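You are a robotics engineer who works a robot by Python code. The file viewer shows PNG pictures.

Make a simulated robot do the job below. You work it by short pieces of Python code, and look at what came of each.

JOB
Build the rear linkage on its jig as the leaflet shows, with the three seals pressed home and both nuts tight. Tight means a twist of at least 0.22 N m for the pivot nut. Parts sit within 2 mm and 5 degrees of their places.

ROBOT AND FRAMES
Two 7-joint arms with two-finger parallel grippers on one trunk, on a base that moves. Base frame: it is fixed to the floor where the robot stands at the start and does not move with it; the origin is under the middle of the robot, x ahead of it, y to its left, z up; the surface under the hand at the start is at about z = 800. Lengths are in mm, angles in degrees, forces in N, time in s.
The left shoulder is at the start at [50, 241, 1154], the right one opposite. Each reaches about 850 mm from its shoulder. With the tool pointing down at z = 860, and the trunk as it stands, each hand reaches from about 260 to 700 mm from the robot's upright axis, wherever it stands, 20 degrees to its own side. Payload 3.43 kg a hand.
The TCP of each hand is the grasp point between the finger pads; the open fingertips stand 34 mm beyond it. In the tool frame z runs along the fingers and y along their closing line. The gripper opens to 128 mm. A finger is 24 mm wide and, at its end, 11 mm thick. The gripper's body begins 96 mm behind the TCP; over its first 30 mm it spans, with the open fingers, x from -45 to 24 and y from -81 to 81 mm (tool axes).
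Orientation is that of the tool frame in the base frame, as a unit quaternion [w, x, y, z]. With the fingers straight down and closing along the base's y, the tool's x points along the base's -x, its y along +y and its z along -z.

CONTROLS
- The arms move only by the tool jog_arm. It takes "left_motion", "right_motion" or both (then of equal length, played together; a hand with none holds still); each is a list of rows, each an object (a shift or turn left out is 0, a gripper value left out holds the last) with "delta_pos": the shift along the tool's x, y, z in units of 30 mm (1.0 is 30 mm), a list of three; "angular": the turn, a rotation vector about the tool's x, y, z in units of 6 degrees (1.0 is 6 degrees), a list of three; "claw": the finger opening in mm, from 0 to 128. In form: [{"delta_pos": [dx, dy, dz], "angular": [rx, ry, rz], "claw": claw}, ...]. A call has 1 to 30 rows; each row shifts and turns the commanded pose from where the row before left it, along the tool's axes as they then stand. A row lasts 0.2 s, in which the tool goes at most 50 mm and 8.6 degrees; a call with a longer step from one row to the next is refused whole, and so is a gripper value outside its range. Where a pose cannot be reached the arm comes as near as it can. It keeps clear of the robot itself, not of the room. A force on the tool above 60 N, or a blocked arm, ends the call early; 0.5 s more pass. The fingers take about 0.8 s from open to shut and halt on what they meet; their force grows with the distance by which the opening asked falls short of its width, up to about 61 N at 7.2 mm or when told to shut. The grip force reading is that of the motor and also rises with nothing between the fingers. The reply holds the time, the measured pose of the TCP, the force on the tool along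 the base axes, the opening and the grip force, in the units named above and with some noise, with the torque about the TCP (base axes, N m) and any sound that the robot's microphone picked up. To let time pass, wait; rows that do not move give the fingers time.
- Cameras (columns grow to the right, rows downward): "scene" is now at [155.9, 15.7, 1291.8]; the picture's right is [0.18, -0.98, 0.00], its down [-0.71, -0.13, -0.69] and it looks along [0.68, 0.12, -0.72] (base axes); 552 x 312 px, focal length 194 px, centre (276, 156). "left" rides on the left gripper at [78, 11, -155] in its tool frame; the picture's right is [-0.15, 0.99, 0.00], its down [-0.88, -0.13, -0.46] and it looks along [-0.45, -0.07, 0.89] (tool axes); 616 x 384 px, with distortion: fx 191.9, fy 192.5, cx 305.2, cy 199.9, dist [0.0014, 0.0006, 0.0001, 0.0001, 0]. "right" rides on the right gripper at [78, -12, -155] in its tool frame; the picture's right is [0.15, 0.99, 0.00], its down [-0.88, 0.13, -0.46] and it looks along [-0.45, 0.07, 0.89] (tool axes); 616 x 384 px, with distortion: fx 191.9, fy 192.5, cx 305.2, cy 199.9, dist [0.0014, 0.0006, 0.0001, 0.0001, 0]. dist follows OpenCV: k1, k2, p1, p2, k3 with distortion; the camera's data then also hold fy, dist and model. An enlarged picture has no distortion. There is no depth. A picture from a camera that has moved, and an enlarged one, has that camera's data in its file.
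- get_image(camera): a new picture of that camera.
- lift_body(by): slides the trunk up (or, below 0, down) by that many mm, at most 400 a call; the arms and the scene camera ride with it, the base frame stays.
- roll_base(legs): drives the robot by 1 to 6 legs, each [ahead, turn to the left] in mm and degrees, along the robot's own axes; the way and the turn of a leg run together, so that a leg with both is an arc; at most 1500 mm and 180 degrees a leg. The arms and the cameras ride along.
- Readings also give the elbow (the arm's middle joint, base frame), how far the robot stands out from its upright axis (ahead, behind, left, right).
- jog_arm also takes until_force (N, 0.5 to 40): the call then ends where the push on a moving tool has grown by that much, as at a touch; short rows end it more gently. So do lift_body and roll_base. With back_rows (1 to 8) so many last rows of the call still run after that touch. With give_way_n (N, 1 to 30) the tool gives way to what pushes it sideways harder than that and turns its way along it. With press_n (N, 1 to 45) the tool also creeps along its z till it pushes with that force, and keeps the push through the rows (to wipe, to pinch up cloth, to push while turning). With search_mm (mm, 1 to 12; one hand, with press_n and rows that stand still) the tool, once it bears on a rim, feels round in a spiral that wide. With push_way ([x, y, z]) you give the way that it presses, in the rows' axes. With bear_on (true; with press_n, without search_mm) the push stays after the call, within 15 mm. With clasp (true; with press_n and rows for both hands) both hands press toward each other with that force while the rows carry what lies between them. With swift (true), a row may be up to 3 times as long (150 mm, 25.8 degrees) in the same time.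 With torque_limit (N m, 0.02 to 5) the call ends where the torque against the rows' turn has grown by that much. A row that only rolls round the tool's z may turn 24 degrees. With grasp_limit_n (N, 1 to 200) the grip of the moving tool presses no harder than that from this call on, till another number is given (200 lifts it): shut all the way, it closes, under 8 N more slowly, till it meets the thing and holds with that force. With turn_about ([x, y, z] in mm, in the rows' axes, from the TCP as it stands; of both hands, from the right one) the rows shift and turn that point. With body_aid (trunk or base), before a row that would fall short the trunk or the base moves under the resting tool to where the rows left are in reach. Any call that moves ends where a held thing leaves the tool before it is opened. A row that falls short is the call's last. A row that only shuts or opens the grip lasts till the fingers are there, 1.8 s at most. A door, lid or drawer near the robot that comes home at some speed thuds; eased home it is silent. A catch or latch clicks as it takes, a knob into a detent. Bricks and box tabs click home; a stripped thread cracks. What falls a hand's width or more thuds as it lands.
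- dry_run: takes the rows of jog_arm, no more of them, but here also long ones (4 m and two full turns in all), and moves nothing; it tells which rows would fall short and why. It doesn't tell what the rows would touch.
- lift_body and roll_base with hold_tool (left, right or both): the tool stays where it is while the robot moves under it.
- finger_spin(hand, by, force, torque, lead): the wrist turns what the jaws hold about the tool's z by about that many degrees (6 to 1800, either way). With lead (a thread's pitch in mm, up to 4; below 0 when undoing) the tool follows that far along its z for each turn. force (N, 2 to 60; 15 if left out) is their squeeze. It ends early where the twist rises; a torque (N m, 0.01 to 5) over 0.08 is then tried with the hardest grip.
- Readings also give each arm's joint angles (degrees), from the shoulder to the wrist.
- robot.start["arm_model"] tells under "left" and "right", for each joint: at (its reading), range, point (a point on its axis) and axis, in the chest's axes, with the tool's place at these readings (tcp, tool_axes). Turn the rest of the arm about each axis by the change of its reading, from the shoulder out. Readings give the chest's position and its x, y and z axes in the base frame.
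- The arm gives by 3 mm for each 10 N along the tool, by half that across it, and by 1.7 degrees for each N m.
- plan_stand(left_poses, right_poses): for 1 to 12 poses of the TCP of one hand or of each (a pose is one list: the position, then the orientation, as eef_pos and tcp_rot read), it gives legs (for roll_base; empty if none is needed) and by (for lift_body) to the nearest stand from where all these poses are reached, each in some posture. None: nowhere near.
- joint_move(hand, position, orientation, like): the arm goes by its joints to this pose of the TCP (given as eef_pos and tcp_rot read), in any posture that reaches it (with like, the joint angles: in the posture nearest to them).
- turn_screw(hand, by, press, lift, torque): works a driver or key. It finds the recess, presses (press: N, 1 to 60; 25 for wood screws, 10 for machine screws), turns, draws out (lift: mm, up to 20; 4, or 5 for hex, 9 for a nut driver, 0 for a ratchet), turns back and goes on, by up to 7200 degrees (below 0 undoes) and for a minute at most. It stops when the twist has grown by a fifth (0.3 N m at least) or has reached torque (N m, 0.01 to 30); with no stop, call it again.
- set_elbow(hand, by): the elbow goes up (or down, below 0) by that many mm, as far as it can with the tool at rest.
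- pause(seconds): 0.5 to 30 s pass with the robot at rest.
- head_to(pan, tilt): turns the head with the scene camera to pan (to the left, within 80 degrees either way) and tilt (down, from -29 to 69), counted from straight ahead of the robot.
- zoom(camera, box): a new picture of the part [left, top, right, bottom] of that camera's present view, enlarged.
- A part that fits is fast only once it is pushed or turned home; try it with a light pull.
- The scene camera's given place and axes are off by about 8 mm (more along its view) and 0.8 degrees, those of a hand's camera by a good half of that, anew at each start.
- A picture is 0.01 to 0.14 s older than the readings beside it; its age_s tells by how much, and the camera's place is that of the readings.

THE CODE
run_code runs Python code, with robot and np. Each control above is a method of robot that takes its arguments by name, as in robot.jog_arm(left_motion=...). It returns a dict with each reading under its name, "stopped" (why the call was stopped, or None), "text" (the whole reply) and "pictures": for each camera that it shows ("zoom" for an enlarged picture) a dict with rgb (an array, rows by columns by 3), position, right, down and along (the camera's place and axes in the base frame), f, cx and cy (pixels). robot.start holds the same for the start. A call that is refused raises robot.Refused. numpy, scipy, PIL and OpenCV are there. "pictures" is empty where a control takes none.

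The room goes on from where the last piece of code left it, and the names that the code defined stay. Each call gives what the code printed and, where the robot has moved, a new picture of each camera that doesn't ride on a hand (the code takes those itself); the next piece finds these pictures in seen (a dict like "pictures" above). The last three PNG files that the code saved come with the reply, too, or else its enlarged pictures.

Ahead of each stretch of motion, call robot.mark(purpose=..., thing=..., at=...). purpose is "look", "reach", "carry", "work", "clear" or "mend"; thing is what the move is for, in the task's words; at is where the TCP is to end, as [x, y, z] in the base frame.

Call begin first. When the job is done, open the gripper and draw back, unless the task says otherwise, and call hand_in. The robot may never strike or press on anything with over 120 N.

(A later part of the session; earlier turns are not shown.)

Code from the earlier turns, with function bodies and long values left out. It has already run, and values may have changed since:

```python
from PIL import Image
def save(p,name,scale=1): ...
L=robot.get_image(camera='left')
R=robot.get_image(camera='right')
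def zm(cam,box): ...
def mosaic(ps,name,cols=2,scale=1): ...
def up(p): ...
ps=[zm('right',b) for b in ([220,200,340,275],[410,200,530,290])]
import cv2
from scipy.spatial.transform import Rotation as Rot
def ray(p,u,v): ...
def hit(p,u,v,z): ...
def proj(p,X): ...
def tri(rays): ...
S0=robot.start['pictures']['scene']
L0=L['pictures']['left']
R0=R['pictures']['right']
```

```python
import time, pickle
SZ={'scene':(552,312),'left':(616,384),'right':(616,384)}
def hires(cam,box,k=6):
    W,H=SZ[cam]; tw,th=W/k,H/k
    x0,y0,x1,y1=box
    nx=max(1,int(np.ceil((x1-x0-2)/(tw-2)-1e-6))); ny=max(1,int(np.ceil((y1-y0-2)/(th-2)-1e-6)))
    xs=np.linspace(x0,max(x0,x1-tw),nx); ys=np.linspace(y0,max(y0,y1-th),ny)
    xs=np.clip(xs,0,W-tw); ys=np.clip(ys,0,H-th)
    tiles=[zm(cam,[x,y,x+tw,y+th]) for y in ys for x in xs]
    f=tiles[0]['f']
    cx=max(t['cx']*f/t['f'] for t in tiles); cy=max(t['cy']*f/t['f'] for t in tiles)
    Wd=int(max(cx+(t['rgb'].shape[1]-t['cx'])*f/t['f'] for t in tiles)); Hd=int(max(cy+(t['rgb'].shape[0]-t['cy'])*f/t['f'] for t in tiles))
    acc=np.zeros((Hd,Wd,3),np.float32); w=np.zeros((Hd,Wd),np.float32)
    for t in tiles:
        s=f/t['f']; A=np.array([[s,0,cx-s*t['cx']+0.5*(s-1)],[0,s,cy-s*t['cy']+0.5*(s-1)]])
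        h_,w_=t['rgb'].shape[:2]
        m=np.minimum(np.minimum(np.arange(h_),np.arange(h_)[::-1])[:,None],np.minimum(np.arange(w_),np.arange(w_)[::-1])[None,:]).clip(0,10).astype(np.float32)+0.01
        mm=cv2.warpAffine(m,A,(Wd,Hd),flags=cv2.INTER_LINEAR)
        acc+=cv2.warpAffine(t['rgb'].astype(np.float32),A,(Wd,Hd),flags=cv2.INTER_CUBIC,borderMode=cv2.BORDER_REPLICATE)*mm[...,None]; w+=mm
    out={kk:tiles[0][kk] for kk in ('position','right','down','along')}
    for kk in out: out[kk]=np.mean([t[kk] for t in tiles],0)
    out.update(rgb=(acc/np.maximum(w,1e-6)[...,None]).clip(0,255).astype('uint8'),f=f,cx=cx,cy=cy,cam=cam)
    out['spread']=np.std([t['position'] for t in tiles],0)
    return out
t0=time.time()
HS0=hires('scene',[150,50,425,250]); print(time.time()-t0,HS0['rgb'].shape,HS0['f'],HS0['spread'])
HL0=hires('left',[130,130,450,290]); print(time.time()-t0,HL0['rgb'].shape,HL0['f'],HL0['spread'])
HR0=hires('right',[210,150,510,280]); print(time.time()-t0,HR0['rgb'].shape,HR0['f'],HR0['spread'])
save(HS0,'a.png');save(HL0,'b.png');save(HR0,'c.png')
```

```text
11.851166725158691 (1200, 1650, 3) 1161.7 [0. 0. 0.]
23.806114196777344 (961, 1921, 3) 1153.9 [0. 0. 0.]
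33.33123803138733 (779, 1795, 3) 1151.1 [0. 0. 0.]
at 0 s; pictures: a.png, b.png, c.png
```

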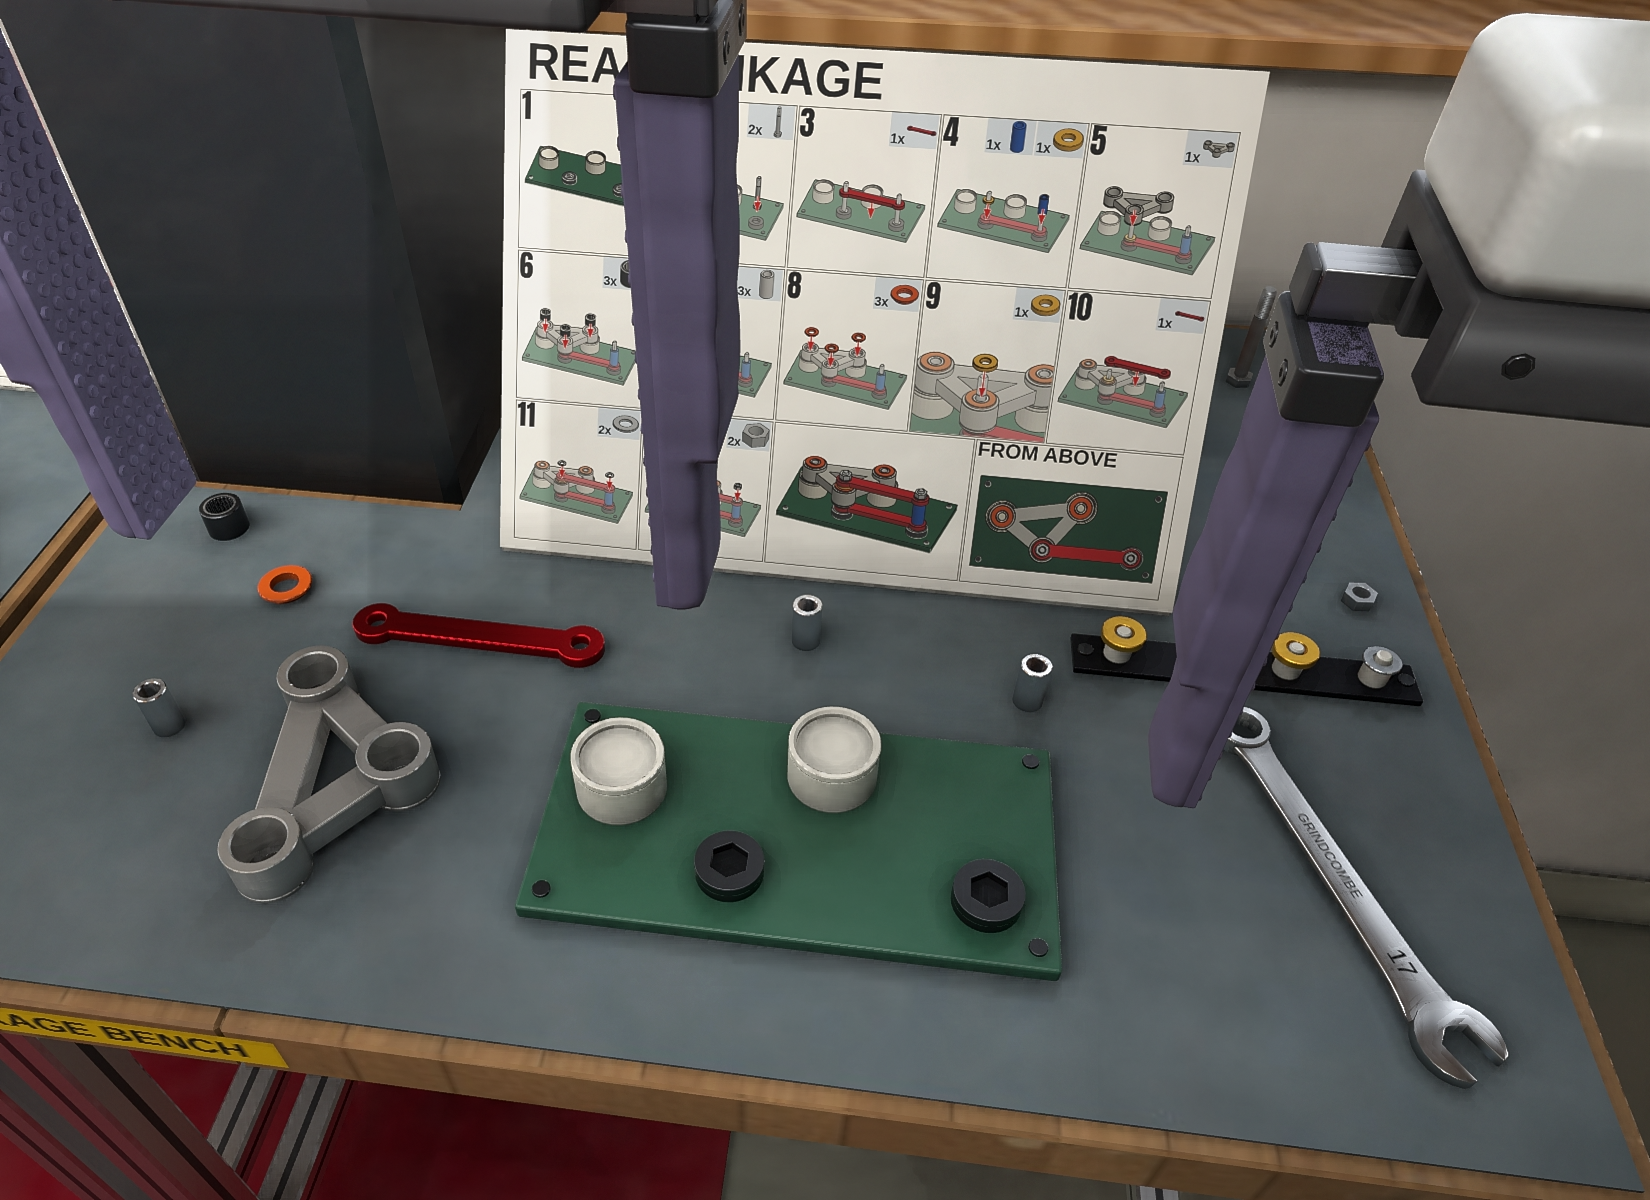

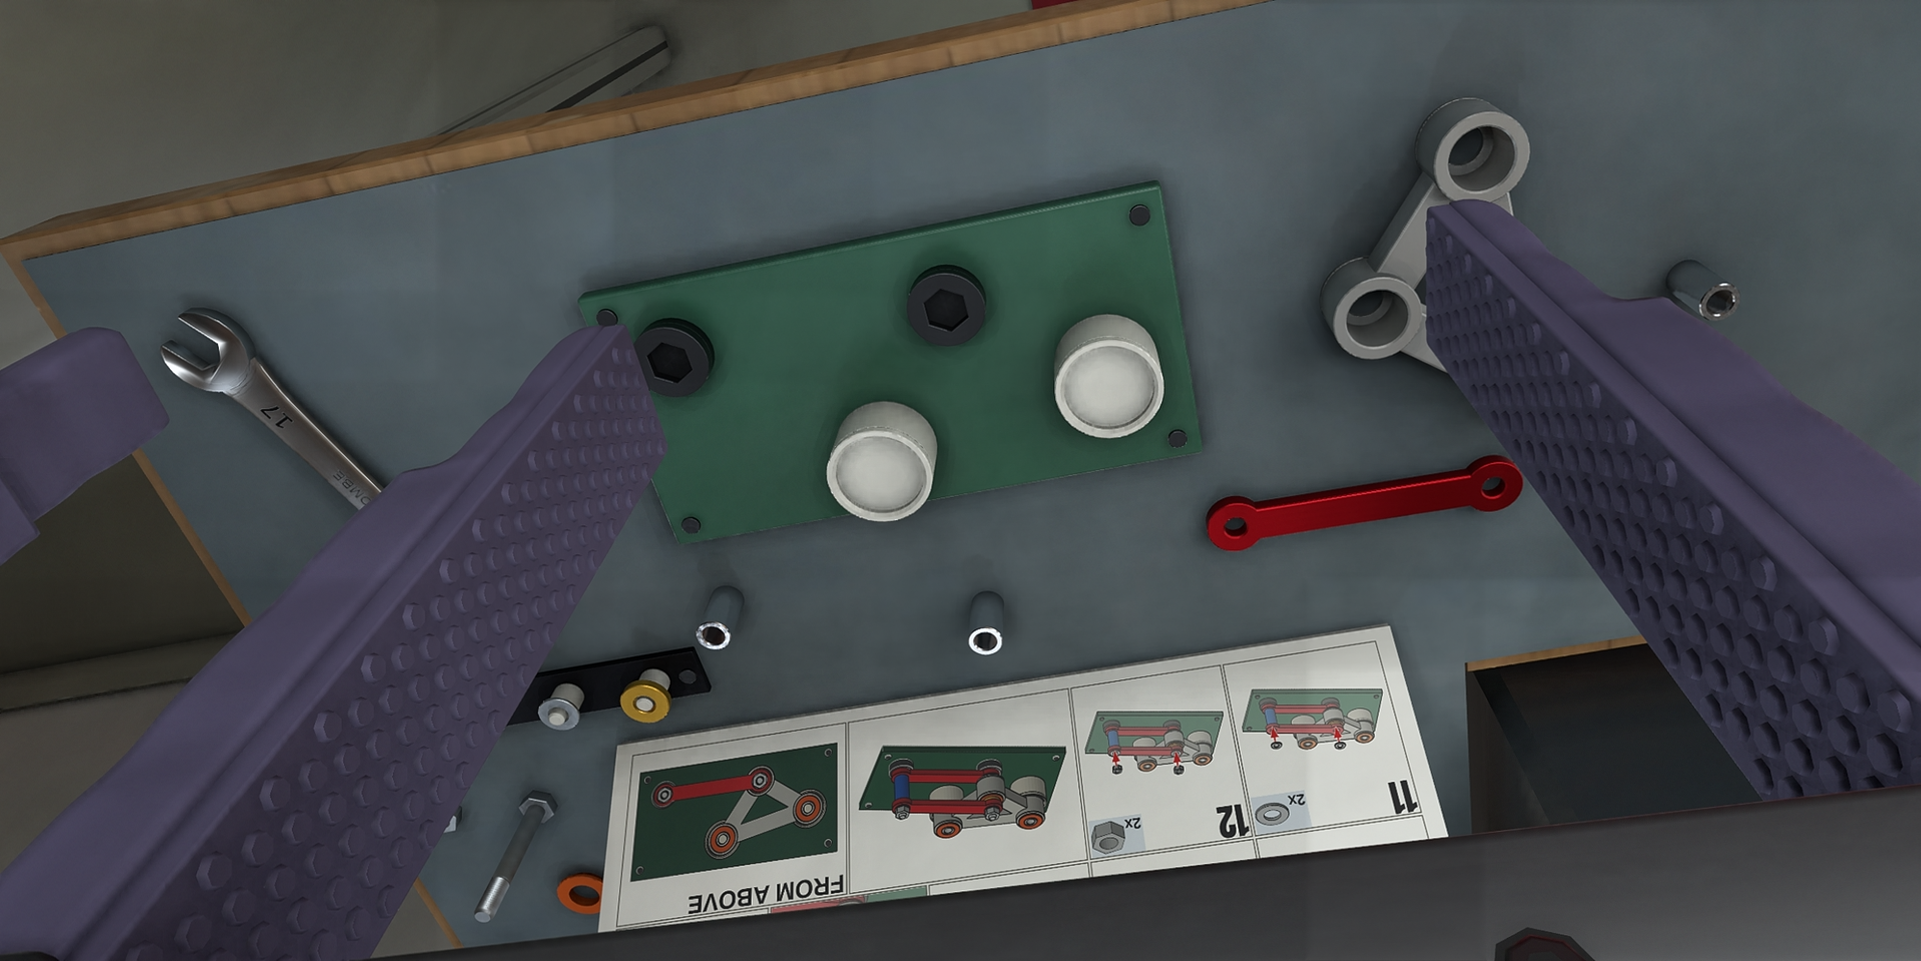

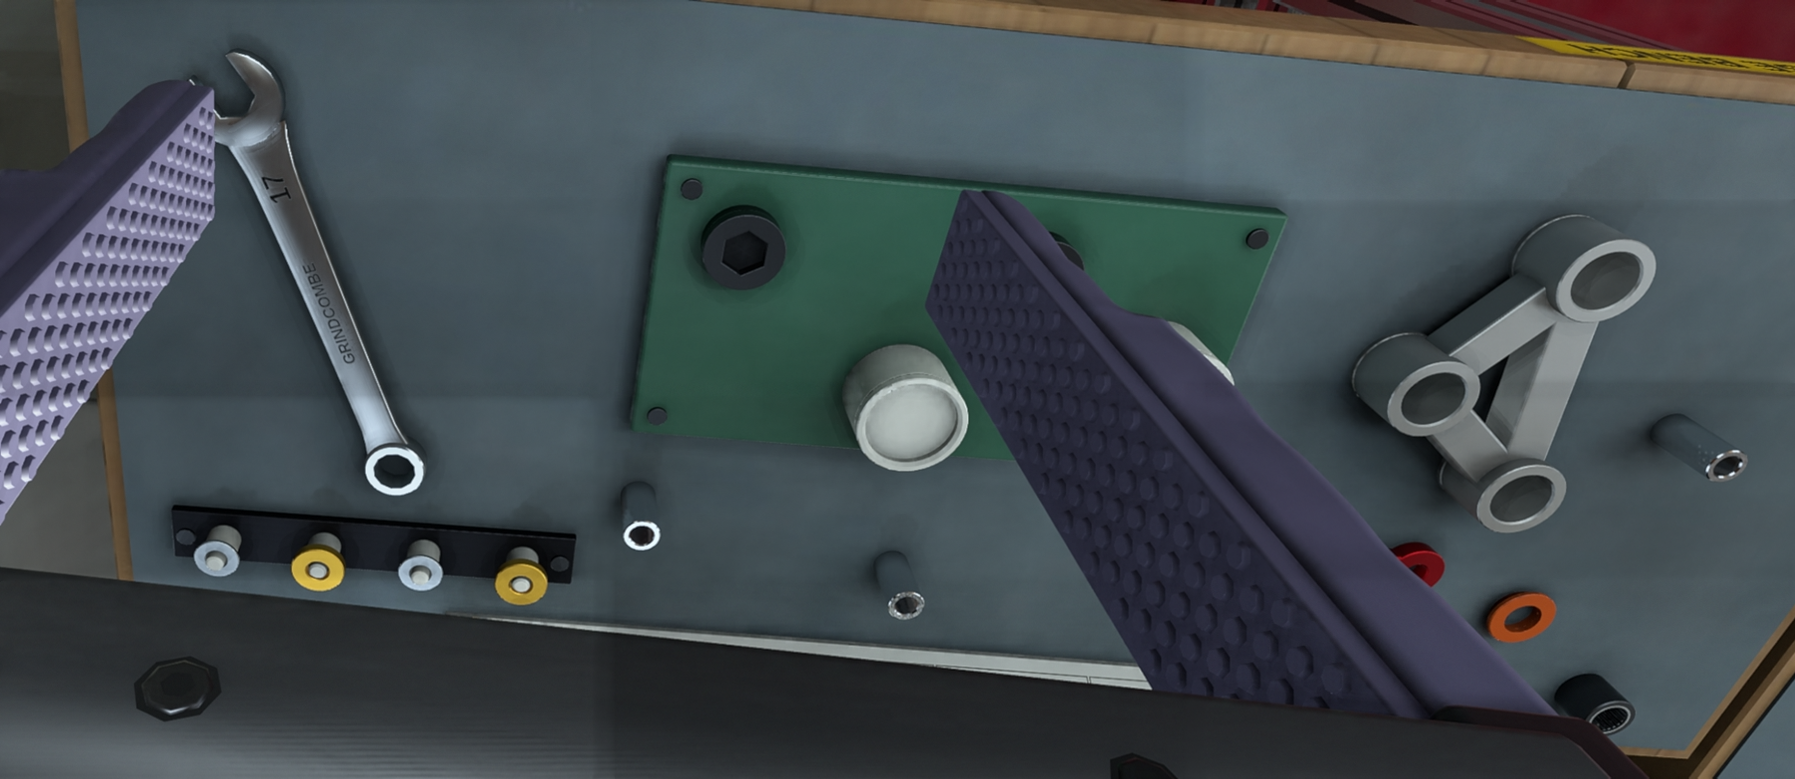

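```python
from scipy.optimize import least_squares
F={ 'scFR':dict(S=(1038,946),L=(607,317),R=(691,188)),
'scFL':dict(S=(541,888),L=(1139,215),R=(1257,238)),
'scRR':dict(S=(1030,761),L=(691,525),R=(656,415)),
'scRL':dict(S=(592,715),L=(1177,438)),
'hexR':dict(S=(989,889),L=(671,362),R=(743,252)),
'hexL':dict(S=(729,860),L=(946,310)),
'nestR':dict(S=(834,742),L=(881,472),R=(912,424)),
'nestL':dict(S=(618,753),L=(1109,388)),
'sl3':dict(S=(1036,665),L=(713,635),R=(642,534)),
'sl2':dict(S=(807,605),L=(985,640),R=(906,604)),
'sl1':dict(S=(150,689),L=(1718,300),R=(1726,464)),
'gold1':dict(S=(1124,631),L=(644,704),R=(521,585)),
'gold2':dict(S=(1296,648),R=(318,571)),
'wash1':dict(L=(556,717),R=(421,577)),
'wash2':dict(S=(1383,656),R=(215,563)),
'rkA':dict(S=(259,837),L=(1481,154),R=(1606,280)),
'rkB':dict(S=(394,750),L=(1376,317),R=(1434,397)),
'rkC':dict(S=(312,671),R=(1521,497)),
'seal':dict(S=(285,581),R=(1523,618)),
'lk1':dict(S=(375,620),L=(1493,486)),
'lk2':dict(S=(581,643),L=(1234,525)),
'bear':dict(S=(219,503),R=(1612,716)),
'leafBL':dict(S=(501,547),L=(1390,626)),
'leafBR':dict(S=(1172,611),L=(617,745)),
'ring':dict(S=(1246,724),R=(395,470)),
}
P0=dict(S=HS0,L=HL0,R=HR0)
def corr(p,e):
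    # e: 3 shifts and 3 rotations (deg) in the camera's own axes (right, down, along)
    M=np.stack([p['right'],p['down'],p['along']],1)
    u,_,vt=np.linalg.svd(M); M=u@vt
    M2=M@Rot.from_rotvec(np.radians(e[3:6])).as_matrix()
    q=dict(p); q['position']=np.array(p['position'])+M@e[:3]; q['right'],q['down'],q['along']=M2.T
    return q
names=list(F)
X0=np.array([tri([ray(P0[c],u+.5,v+.5) for c,(u,v) in F[n].items()])[0] for n in names])
def res(x):
    E=dict(S=x[:6],L=x[6:12],R=x[12:18]); X=x[18:].reshape(-1,3)
    Q={c:corr(P0[c],E[c]) for c in E}; r=[]
    for i,n in enumerate(names):
        for c,uv in F[n].items(): r+=list((proj(Q[c],X[i])-np.array(uv)-.5)/1.0)
    r+=list(E['S']/[5,5,8,.5,.5,.5])+list(E['L']/[3,3,4,.3,.3,.3])+list(E['R']/[3,3,4,.3,.3,.3])
    return np.array(r)
sol=least_squares(res,np.r_[np.zeros(18),X0.ravel()])
print(sol.x[:18].reshape(3,6), np.sqrt(np.mean(sol.fun[:-18]**2)))
PT=dict(zip(names,sol.x[18:].reshape(-1,3)))
for n in names: print(n,PT[n])
E0=dict(scene=sol.x[:6],left=sol.x[6:12],right=sol.x[12:18])
```

```text
[[  0.88  -4.13 -16.34   0.23   0.21  -0.41]
 [  0.44   0.19   8.79   0.03  -0.05  -0.09]
 [  0.62  -0.98  -4.15  -0.06   0.31   0.17]] 0.4731585671514524
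scFR [427.72 -67.76 833.67]
scFL [416.4  161.49 831.74]
scRR [533.43 -62.12 833.39]
scRL [521.23 166.75 832.89]
hexR [448.57 -43.66 841.25]
hexL [442.99  76.79 839.4 ]
nestR [506.41  37.43 858.1 ]
nestL [480.59 139.85 857.54]
sl3 [583.01 -60.63 852.57]
sl2 [605.73  65.43 851.43]
sl1 [479.79 388.87 852.2 ]
gold1 [ 623.24 -108.77  847.2 ]
gold2 [ 626.78 -199.96  848.61]
wash1 [ 624.19 -153.95  848.23]
wash2 [ 628.97 -245.47  848.7 ]
rkA [407.49 293.76 848.25]
rkB [468.3  252.3  848.82]
rkC [510.92 315.9  847.9 ]
seal [588.72 374.69 830.31]
lk1 [568.1  308.56 830.93]
lk2 [573.35 188.77 829.48]
bear [631.33 434.52 844.67]
leafBL [645.82 261.43 826.02]
leafBR [ 661.05 -140.81  830.94]
ring [ 572.99 -170.73  840.64]
at 0 s; pictures: none, as the robot has not moved
```

```python
QS=corr(HS0,E0['scene']);QL=corr(HL0,E0['left']);QR=corr(HR0,E0['right'])
bl,br=PT['leafBL'].copy(),PT['leafBR'].copy(); bl[2]=br[2]=828
e=(br-bl)/np.linalg.norm(br-bl); n=np.cross([0,0,1],e)
def f(x):
    d=n*x[0]+np.array([0,0,x[1]])
    return np.r_[proj(QS,bl+d)-[506,29],proj(QS,br+d)-[1270,72]]
s=least_squares(f,[60,280]);print(s.x,s.fun,n, bl+n*s.x[0]+[0,0,s.x[1]],br+n*s.x[0]+[0,0,s.x[1]])
print('bolt far',hit(QS,1241,378,828),'nut',hit(QS,1359,593,833),'rear edge',hit(QS,1240,328,825),'right edge',hit(QS,1378,450,825),hit(QS,1640,1170,825))
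print('bolt near',hit(QL,537,803,830),'seal',hit(QL,581,893,829),'nut',hit(QL,445,822,833))
print('front edge',hit(QS,0,1000,825),hit(QS,1600,1200,825), 'column',hit(QS,460,503,825),hit(QS,200,483,825))
for uv in [(455,165),(585,142)]: print('wheel',hit(L0,uv[0]/2,uv[1]/2,80))
print('sill',hit(QS,1300,72,1050),hit(QS,1300,72,1000))
def Rz(a): return Rot.from_euler('z',a,degrees=True)
RD=Rot.from_quat([0,1,0,0])
def qd(yaw,tilt=0):
    r=Rz(yaw)*RD*Rot.from_euler('y',tilt,degrees=True); x,y,z,w=r.as_quat(); return [w,x,y,z]
for P in ([703,-208,900],[780,-230,1000],[890,-190,900]):
    for yaw in (0,90):
        print(P,yaw,robot.plan_stand(right_poses=[P+qd(yaw)]))
```

```text
[142.38 250.55] [ 2.89 -1.94  3.08  2.47] [ 1.    0.04 -0.  ] [ 788.1   266.81 1078.55] [ 803.33 -135.42 1078.55]
bolt far [ 922.24 -206.25  828.  ] nut [ 696.28 -249.61  833.  ] rear edge [ 997.7  -213.85  825.  ] right edge [ 855.42 -291.01  825.  ] [ 377.87 -308.03  825.  ]
bolt near [ 694.27 -196.93  830.  ] seal [ 765.04 -196.85  829.  ] nut [ 697.62 -248.87  833.  ]
front edge [321.61 379.5  825.  ] [ 362.66 -288.62  825.  ] column [682.53 302.23 825.  ] [669.45 475.62 825.  ]
wheel [ 114.46 -256.85   80.  ]
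wheel [115.22 102.02  80.  ]
sill [ 892.43 -169.86 1050.  ] [1037.56 -205.57 1000.  ]
[703, -208, 900] 0 {'stopped': None, 'text': 'legs: [[150.0, 0.0], [0.0, 15.0]]\nby: 0.0', 'legs': [[150.0, 0.0], [0.0, 15.0]], 'by': 0.0, 'pictures': {}}
[703, -208, 900] 90 {'stopped': None, 'text': 'legs: [[150.0, 0.0], [0.0, 15.0]]\nby: 0.0', 'legs': [[150.0, 0.0], [0.0, 15.0]], 'by': 0.0, 'pictures': {}}
[780, -230, 1000] 0 {'stopped': None, 'text': 'legs: [[150.0, 0.0], [0.0, 30.0]]\nby: 0.0', 'legs': [[150.0, 0.0], [0.0, 30.0]], 'by': 0.0, 'pictures': {}}
[780, -230, 1000] 90 {'stopped': None, 'text': 'legs: [[150.0, 0.0], [0.0, 30.0]]\nby: 0.0', 'legs': [[150.0, 0.0], [0.0, 30.0]], 'by': 0.0, 'pictures': {}}
[890, -190, 900] 0 {'stopped': None, 'text': 'legs: [[0.0, -26.6], [167.7, 0.0], [0.0, 116.6]]\nby: 0.0', 'legs': [[0.0, -26.6], [167.7, 0.0], [0.0, 116.6]], 'by': 0.0, 'pictures': {}}
[890, -190, 900] 90 {'stopped': None, 'text': 'legs: [[0.0, -26.6], [167.7, 0.0], [0.0, 116.6]]\nby: 0.0', 'legs': [[0.0, -26.6], [167.7, 0.0], [0.0, 116.6]], 'by': 0.0, 'pictures': {}}
at 0 s; pictures: scene
```

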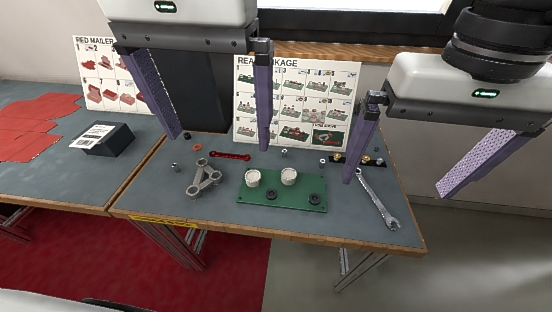

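```python
print(tri([ray(L0,455/2,165/2),ray(R0,628/2,145/2)]),tri([ray(L0,585/2,142/2),ray(R0,775/2,168/2)]))
print(tri([ray(L0,300/2,33/2),ray(R0,950/2,18/2)]))
a=hires('scene',[0,0,552,312],k=3); save(a,'a.png')
b=hires('left',[50,0,400,150],k=3); save(b,'b.png')
c=hires('right',[0,0,616,290],k=2.5); save(c,'c.png')
```

```text
(array([ 174.37, -125.1 ,  477.36]), [9.362446487006444, 9.362446487006505]) (array([176.83, 118.08, 515.26]), [6.53289152025721, 6.5328915202571824])
(array([ 172.1 ,   -4.73, 1024.61]), [7.9533735617952015, 7.9533735617951775])
at 0 s; pictures: a.png, b.png, c.png
```

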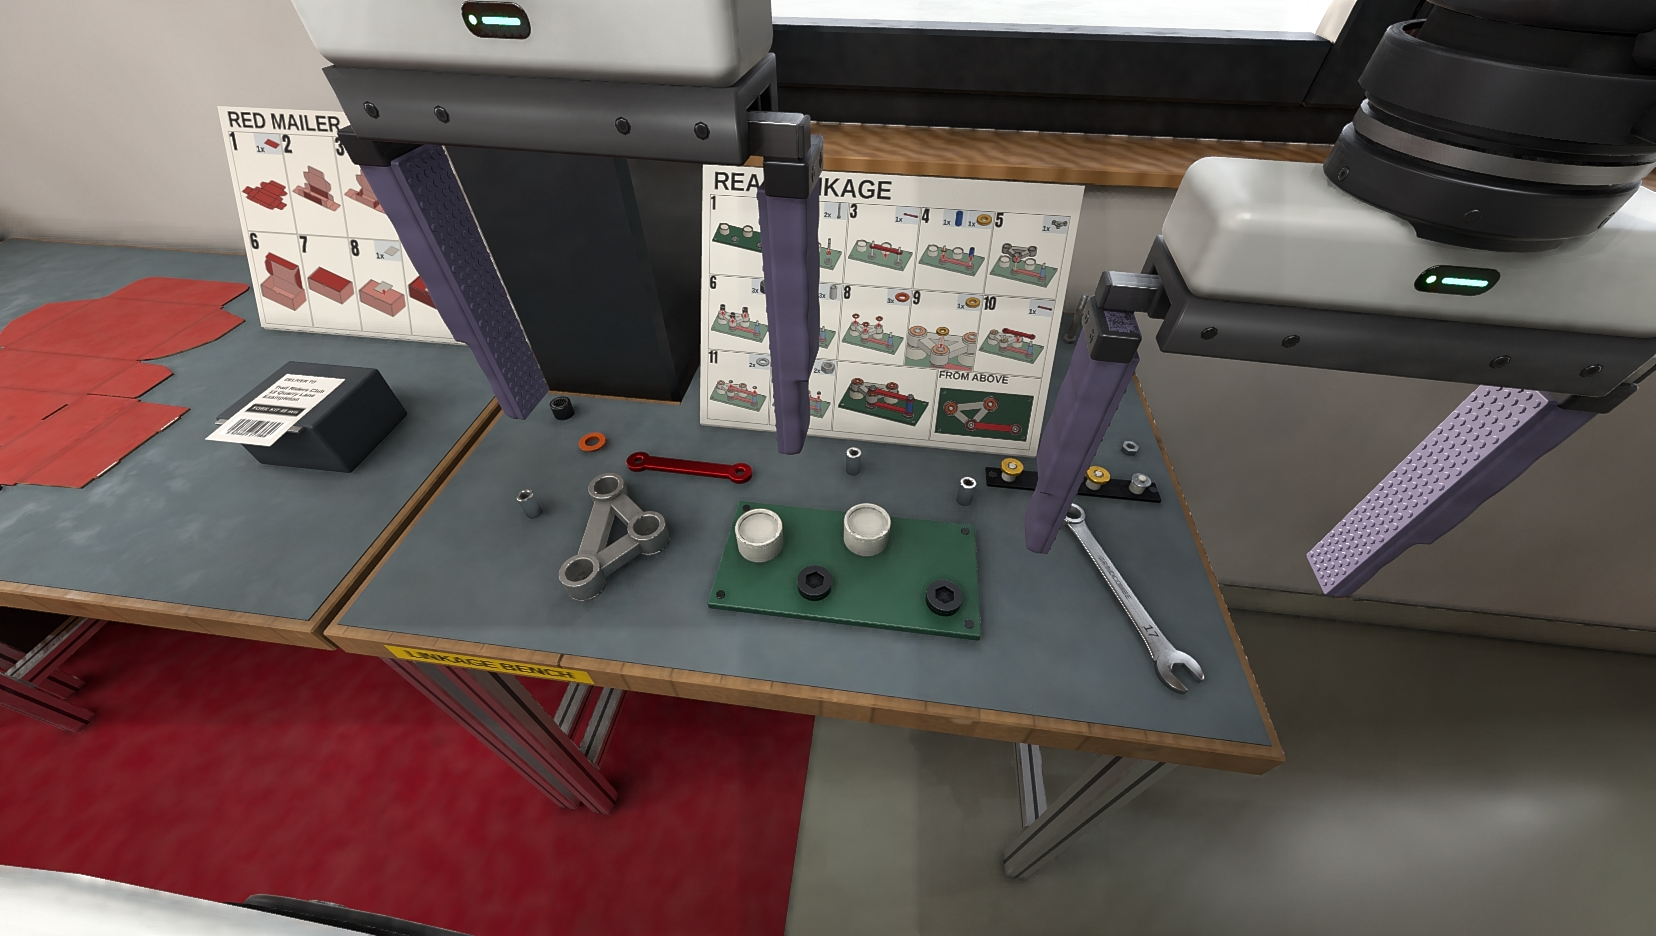

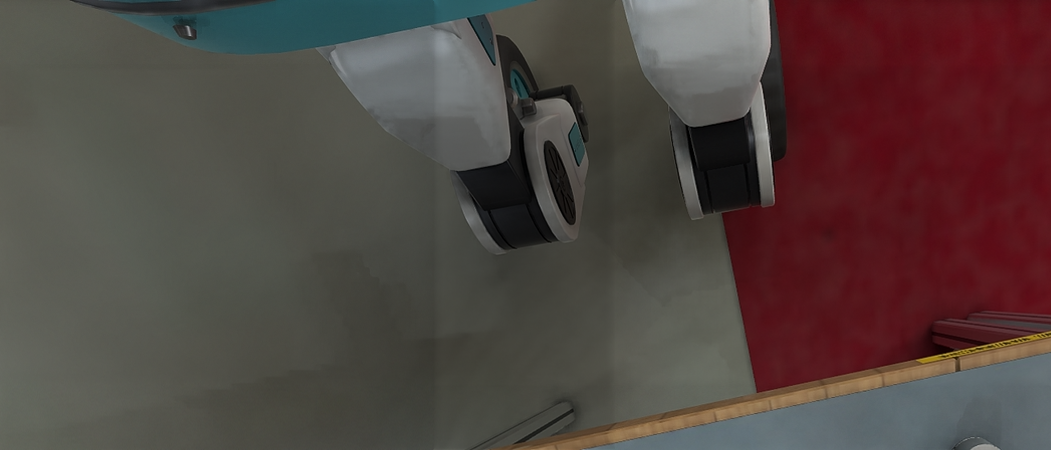

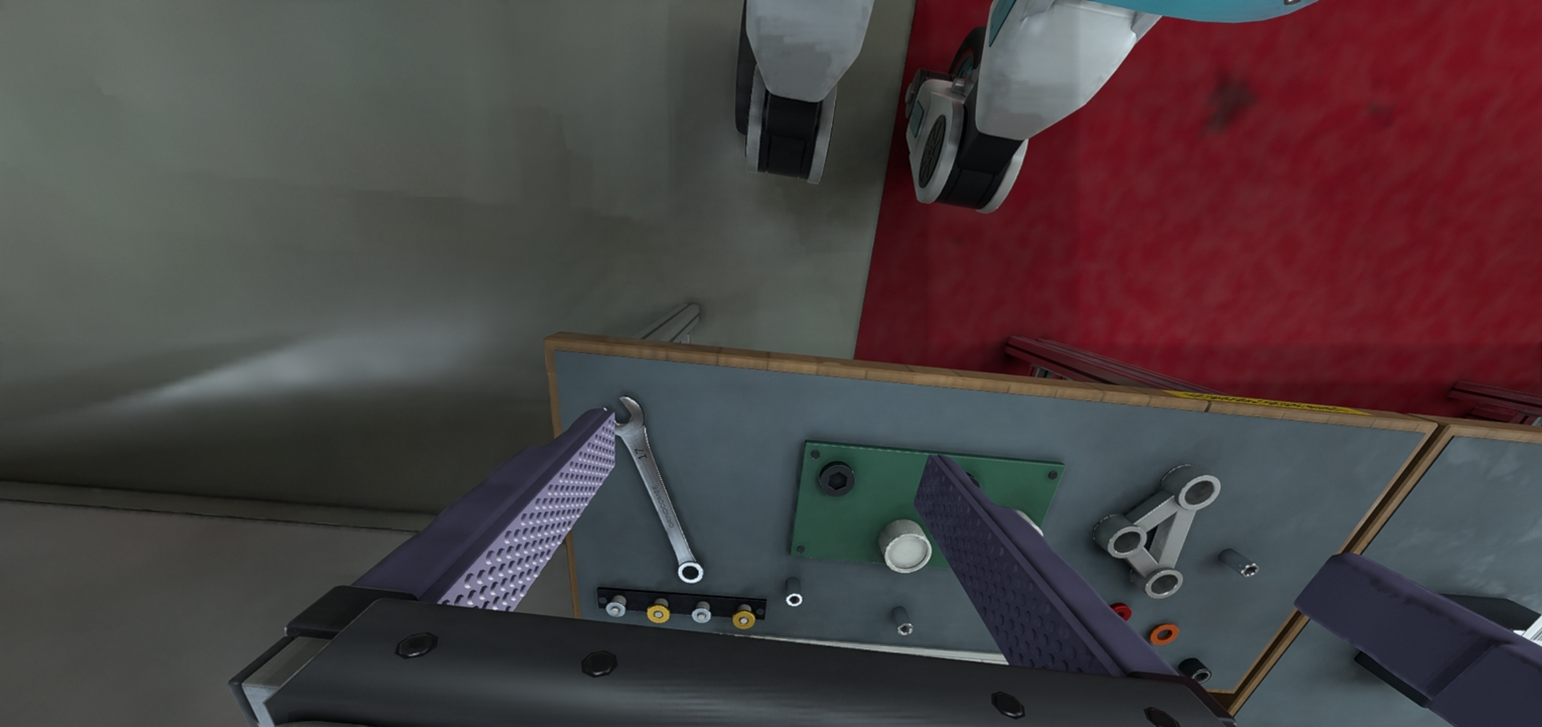

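```python
AM=robot.start['arm_model']
def fk(side,q,full=False):
    m=AM[side]; Rr=np.eye(3); t=np.zeros(3); pts=[]; axs=[]
    for i in range(7):
        p=np.array(m['point'][i]); a=np.array(m['axis'][i]); a=a/np.linalg.norm(a)
        pts.append(Rr@p+t); axs.append(Rr@a)
        Ri=Rot.from_rotvec(a*np.radians(q[i]-m['at'][i])).as_matrix()
        t=Rr@(p-Ri@p)+t; Rr=Rr@Ri
    T=np.array(m['tool_axes']).T
    out=(Rr@np.array(m['tcp'])+t, Rr@T)
    return out+(np.array(pts),np.array(axs)) if full else out
def ik(side,P,Rm,q0,it=80,w0=0.0):
    m=AM[side]; lo,hi=np.array(m['range']).T; q=np.array(q0,float)
    for k in range(it):
        p,Rr,pts,axs=fk(side,q,True)
        e=np.r_[P-p,200*Rot.from_matrix(Rm@Rr.T).as_rotvec()]
        if np.linalg.norm(e)<0.05: break
        J=np.vstack([np.cross(axs,p-pts).T,200*axs.T]); free=np.ones(7,bool)
        for _ in range(3):
            Jf=J*free; dq=np.degrees(Jf.T@np.linalg.solve(Jf@Jf.T+25*np.eye(6),e))
            bad=((q>=hi-1e-6)&(dq>0))|((q<=lo+1e-6)&(dq<0))
            if not bad.any(): break
            free&=~bad
        dq*=min(1,12/max(1e-9,np.abs(dq).max())); q=np.clip(q+dq,lo,hi)
    return q,np.linalg.norm(e)
def Rtool(yaw,tilt=0): return (Rz(yaw)*RD*Rot.from_euler('y',tilt,degrees=True)).as_matrix()
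def to_chest(st,P,Rm):
    Rb=Rz(st[2]).as_matrix(); c=np.array([st[0],st[1],st[3] if len(st)>3 else 1155])
    return Rb.T@(np.array(P,float)-c),Rb.T@Rm
for s in ('left','right'):
    p=np.array(AM[s]['point']); print(s,np.linalg.norm(p[3]-p[1]),np.linalg.norm(p[5]-p[3]),np.linalg.norm(p[5]-AM[s]['tcp']))
    for x in (600,620,640,660,680):
        P,Rm=to_chest((0,0,0),[x,241 if s=='left' else -241,870],Rtool(0)); q,e=ik(s,P,Rm,AM[s]['at']); print(x,q,round(e,1))
Qa=corr(a,E0['scene'])
print('legs',hit(Qa,1012,872,0),hit(Qa,1032,820,0),hit(Qa,600,808,0),'wall foot',hit(Qa,1240,610,0),hit(Qa,1650,680,0))
for x in (940,970,1000):
    for uv in [(1100,184),(1100,162),(1100,138),(830,122)]:
        o,d=ray(Qa,*uv); print(x,uv,o+d*(x-o[0])/d[0])
```

```text
left 310.6217635646285 300.6786656881395 236.0
600 [ 86.07  28.62 -92.43  58.34  89.32 -84.53  29.82] 0.0
620 [ 85.95  23.94 -92.13  48.78  89.7  -84.73  24.92] 0.0
640 [ 85.8   17.85 -91.79  36.36  90.1  -84.96  18.57] 0.0
660 [ 85.48   3.67 -91.2    7.51  90.88 -85.25   3.85] 0.4
680 [ 85.41   0.96 -91.21   2.    91.21 -84.74   1.04] 19.1
right 310.62429074365707 300.63471190133714 236.0003601692167
600 [  77.92   27.86  -75.29   58.34 -103.79   91.93 -151.13] 0.0
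620 [  79.28   23.29  -75.56   48.78 -104.07   91.03 -155.89] 0.0
640 [  80.94   17.36  -75.82   36.38 -104.31   89.73 -162.03] 0.0
660 [  85.49    7.61  -90.68   15.53  -90.04   85.05 -172.  ] 1.4
680 [  84.82    2.78  -77.46    5.83 -103.13   85.04 -172.  ] 22.6
legs [ 415.36 -297.68    0.  ] [ 510.   -339.46    0.  ] [373.01 506.54   0.  ] wall foot [1087.64 -886.5     0.  ] [ 1070.12 -1776.72     0.  ]
940 (1100, 184) [ 940.   -180.78 1035.87]
940 (1100, 162) [ 940.   -172.61 1060.45]
940 (1100, 138) [ 940.   -164.12 1085.97]
940 (830, 122) [ 940.    155.93 1084.09]
970 (1100, 184) [ 970.   -188.14 1025.62]
970 (1100, 162) [ 970.   -179.65 1051.13]
970 (1100, 138) [ 970.   -170.85 1077.62]
970 (830, 122) [ 970.    161.33 1075.67]
1000 (1100, 184) [1000.   -195.49 1015.37]
1000 (1100, 162) [1000.   -186.7  1041.81]
1000 (1100, 138) [1000.   -177.57 1069.27]
1000 (830, 122) [1000.    166.73 1067.25]
at 0 s; pictures: none, as the robot has not moved
```

```python
z1=corr(zm('scene',[325,235,425,295]),E0['scene']); z2=corr(zm('left',[195,115,265,165]),E0['left']); z3=corr(zm('right',[230,105,310,155]),E0['right'])
z4=corr(zm('left',[185,0,325,90]),E0['left']); z5=corr(zm('right',[285,0,425,90]),E0['right'])
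mosaic([z1,z2,z3],'a.png',3);mosaic([z4,z5],'b.png',2)
```

```text
at 0 s; pictures: a.png, b.png
```

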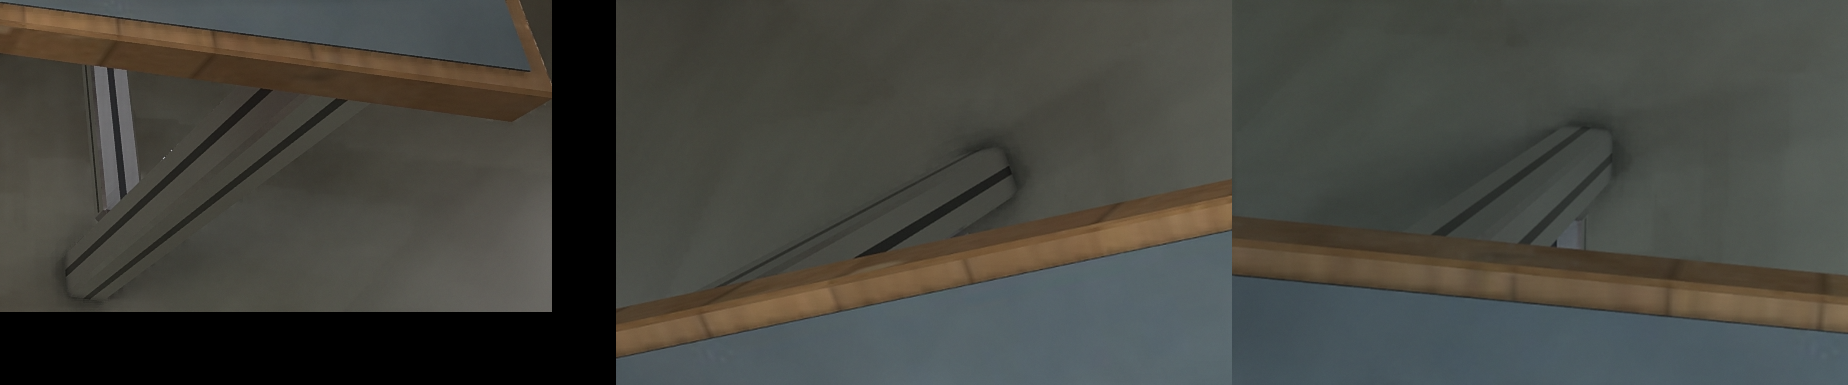

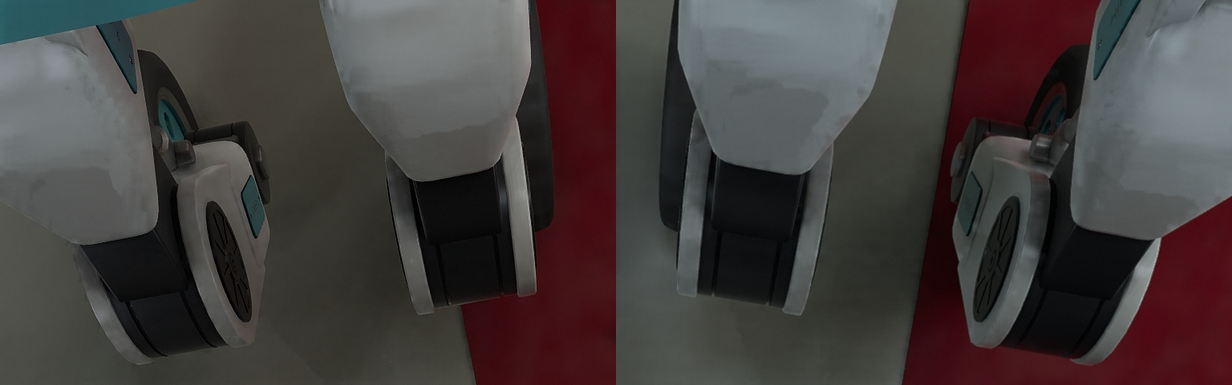

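```python
print('leg front-left corner foot',tri([ray(z1,68,293),ray(z2,996-616,147),ray(z3,1609-1232,130)]), hit(z1,68,293,0),hit(z1,105,300,0),hit(z1,67,252,0))
print('knee R outer',tri([ray(z4,143,364),ray(z5,686-616,296)]),'R inner',tri([ray(z4,246,345),ray(z5,793-616,315)]))
print('knee L outer',tri([ray(z4,527,296),ray(z5,1085-616,364)]),'L inner',tri([ray(z4,423,313),ray(z5,985-616,347)]))
def reach(st,side,P):
    Rb=Rz(st[2]).as_matrix(); sh=np.array([st[0],st[1],st[3]])+Rb@np.array([50,241 if side=='left' else -241,0])
    return np.linalg.norm(np.array([P[0],P[1],P[2]+236])-sh)
T=dict(far=(922,-206,900),near=(694,-197,900),hexR=(448,-44,930),hexL=(443,77,930),linkmid=(446,16,900),nestL=(480,140,900),nestR=(506,37,900),h0=(900,0,865),h100=(900,100,865),gold1=(623,-109,880))
for st in [(280,-470,50,1155),(400,-510,65,1155),(450,-500,75,1155),(440,-480,85,1155),(520,-490,85,1155),(560,-480,90,1155)]:
    print(st,{k:(int(reach(st,'left',v)),int(reach(st,'right',v))) for k,v in T.items()})
```

```text
leg front-left corner foot (array([ 387.47, -261.66,  110.69]), [2.14742931627986, 5.022958384846803, 5.0928775587042265]) [ 409.66 -284.72    0.  ] [ 410.59 -323.71    0.  ] [ 447.84 -284.58    0.  ]
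knee R outer (array([ 174.59, -169.32,  466.72]), [3.7058217792119397, 3.7058217792118393]) R inner (array([172.42, -81.99, 451.8 ]), [3.896689825776369, 3.8966898257763143])
knee L outer (array([172.21, 163.22, 458.04]), [2.2676320584029885, 2.267632058402986]) L inner (array([173.14,  75.3 , 466.69]), [3.125675773878072, 3.125675773878023])
(280, -470, 50, 1155) {'far': (797, 571), 'near': (572, 437), 'hexR': (396, 544), 'hexL': (474, 665), 'linkmid': (433, 605), 'nestL': (546, 727), 'nestR': (492, 623), 'h0': (822, 713), 'h100': (861, 798), 'gold1': (524, 495)}
(400, -510, 65, 1155) {'far': (736, 458), 'near': (518, 374), 'hexR': (402, 556), 'hexL': (501, 672), 'linkmid': (450, 614), 'nestL': (574, 724), 'nestR': (502, 618), 'h0': (787, 625), 'h100': (838, 717), 'gold1': (492, 459)}
(450, -500, 75, 1155) {'far': (715, 382), 'near': (502, 317), 'hexR': (408, 531), 'hexL': (512, 642), 'linkmid': (459, 586), 'nestL': (585, 688), 'nestR': (508, 583), 'h0': (776, 555), 'h100': (831, 649), 'gold1': (484, 413)}
(440, -480, 85, 1155) {'far': (746, 341), 'near': (534, 255), 'hexR': (439, 470), 'hexL': (541, 580), 'linkmid': (489, 524), 'nestL': (614, 625), 'nestR': (538, 520), 'h0': (808, 502), 'h100': (863, 594), 'gold1': (516, 349)}
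(520, -490, 85, 1155) {'far': (672, 300), 'near': (466, 274), 'hexR': (409, 523), 'hexL': (521, 626), 'linkmid': (464, 574), 'nestL': (592, 665), 'nestR': (507, 561), 'h0': (746, 483), 'h100': (807, 579), 'gold1': (460, 381)}
(560, -480, 90, 1155) {'far': (643, 255), 'near': (441, 257), 'hexR': (407, 523), 'hexL': (522, 620), 'linkmid': (464, 570), 'nestL': (592, 654), 'nestR': (503, 552), 'h0': (724, 444), 'h100': (788, 541), 'gold1': (443, 369)}
at 0 s; pictures: none, as the robot has not moved
```

```python
ST=robot.start
def show(r,sides=('left','right')):
    print('t',r['time'],'stopped:',r['stopped'],'base',r['robot x, y, heading'],'chest z',r['chest position'][2])
    for s in sides:
        Rm=quat2R(r[s+'_tcp_rot']); yaw=np.degrees(np.arctan2(-Rm[1,0],-Rm[0,0]))
        print(' ',s,np.array(r[s+'_eef_pos']),'yaw %.1f'%yaw,'z-axis',np.round(Rm[:,2],3).tolist(),'F',r[s+'_wrist_force'],'T',r[s+'_torque'],'w',r[s+'_width'],'g',r[s+'_grasp_force'],'elb',r[s+'_elbow'],'q',r[s+'_joint angles'])
    extra=[l for l in r['text'].split('\n') if not any(l.startswith(k) for k in ('time','left_','right_','trunk travel','robot x','stands out','chest','head pan'))]
    if extra: print('  >>',extra)
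def quat2R(q): return Rot.from_quat([q[1],q[2],q[3],q[0]]).as_matrix()
def R2quat(Rm):
    x,y,z,w=Rot.from_matrix(Rm).as_quat(); return [float(w),float(x),float(y),float(z)]
robot.mark(purpose='reach',thing='far bolt',at=[616,-346,1094])
ST=robot.roll_base(legs=[[100,-90],[540,0],[492,165]])
show(ST); print(ST['text'])
```

```text
t 13.8 stopped: None base [398.9, -664.2, 74.2] chest z 1153.7
  left [ 359.8 -289.3 1143.3] yaw 74.5 z-axis [-0.002, -0.001, -1.0] F [0.5, 0.1, 0.0] T [-0.01, 0.02, -0.03] w 128.0 g 0.1 elb [75.0, -282.7, 1278.1] q [116.9, 36.5, -77.7, 108.8, 121.1, -108.2, 79.8]
  right [ 616.7 -359.4 1094.3] yaw 74.6 z-axis [0.0, 0.0, -1.0] F [0.4, -0.9, -0.2] T [0.03, 0.0, 0.03] w 128.0 g 0.1 elb [862.9, -465.0, 1194.7] q [96.9, 33.6, -62.7, 114.5, -70.3, 115.2, -93.2]
  >> ['cut short: leg 3']
time: 13.8
left_eef_pos: [359.8, -289.3, 1143.3]
left_tcp_rot: [-0.001, -0.605, 0.796, 0.0]
left_wrist_force: [0.5, 0.1, 0.0]
left_torque: [-0.01, 0.02, -0.03]
left_width: 128.0
left_grasp_force: 0.1
left_joint angles: [116.9, 36.5, -77.7, 108.8, 121.1, -108.2, 79.8]
left_elbow: [75.0, -282.7, 1278.1]
right_eef_pos: [616.7, -359.4, 1094.3]
right_tcp_rot: [0.0, -0.606, 0.796, 0.0]
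right_wrist_force: [0.4, -0.9, -0.2]
right_torque: [0.03, 0.0, 0.03]
right_width: 128.0
right_grasp_force: 0.1
right_joint angles: [96.9, 33.6, -62.7, 114.5, -70.3, 115.2, -93.2]
right_elbow: [862.9, -465.0, 1194.7]
trunk travel left (down, up): [-325.0, 76.0]
robot x, y, heading: [398.9, -664.2, 74.2]
stands out: [394.0, 280.0, 473.0, 466.0]
chest position: [398.0, -661.7, 1153.7]
chest axes: [[0.2668, 0.9637, 0.0002], [-0.9637, 0.2668, 0.0002], [0.0001, -0.0003, 1.0]]
head pan, tilt: [10.3, 46.4]
cut short: leg 3
at 14 s; pictures: scene
```

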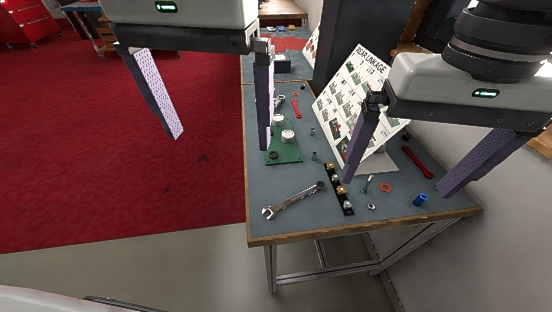

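```python
HS1=hires('scene',[235,35,495,250]); save(HS1,'a.png')
r1=hires('right',[120,150,540,300],k=4); Image.fromarray(up(r1)).save('b.png')
l1=hires('left',[60,120,400,300],k=4); Image.fromarray(up(l1)).save('c.png')
```

```text
at 14 s; pictures: a.png, b.png, c.png
```

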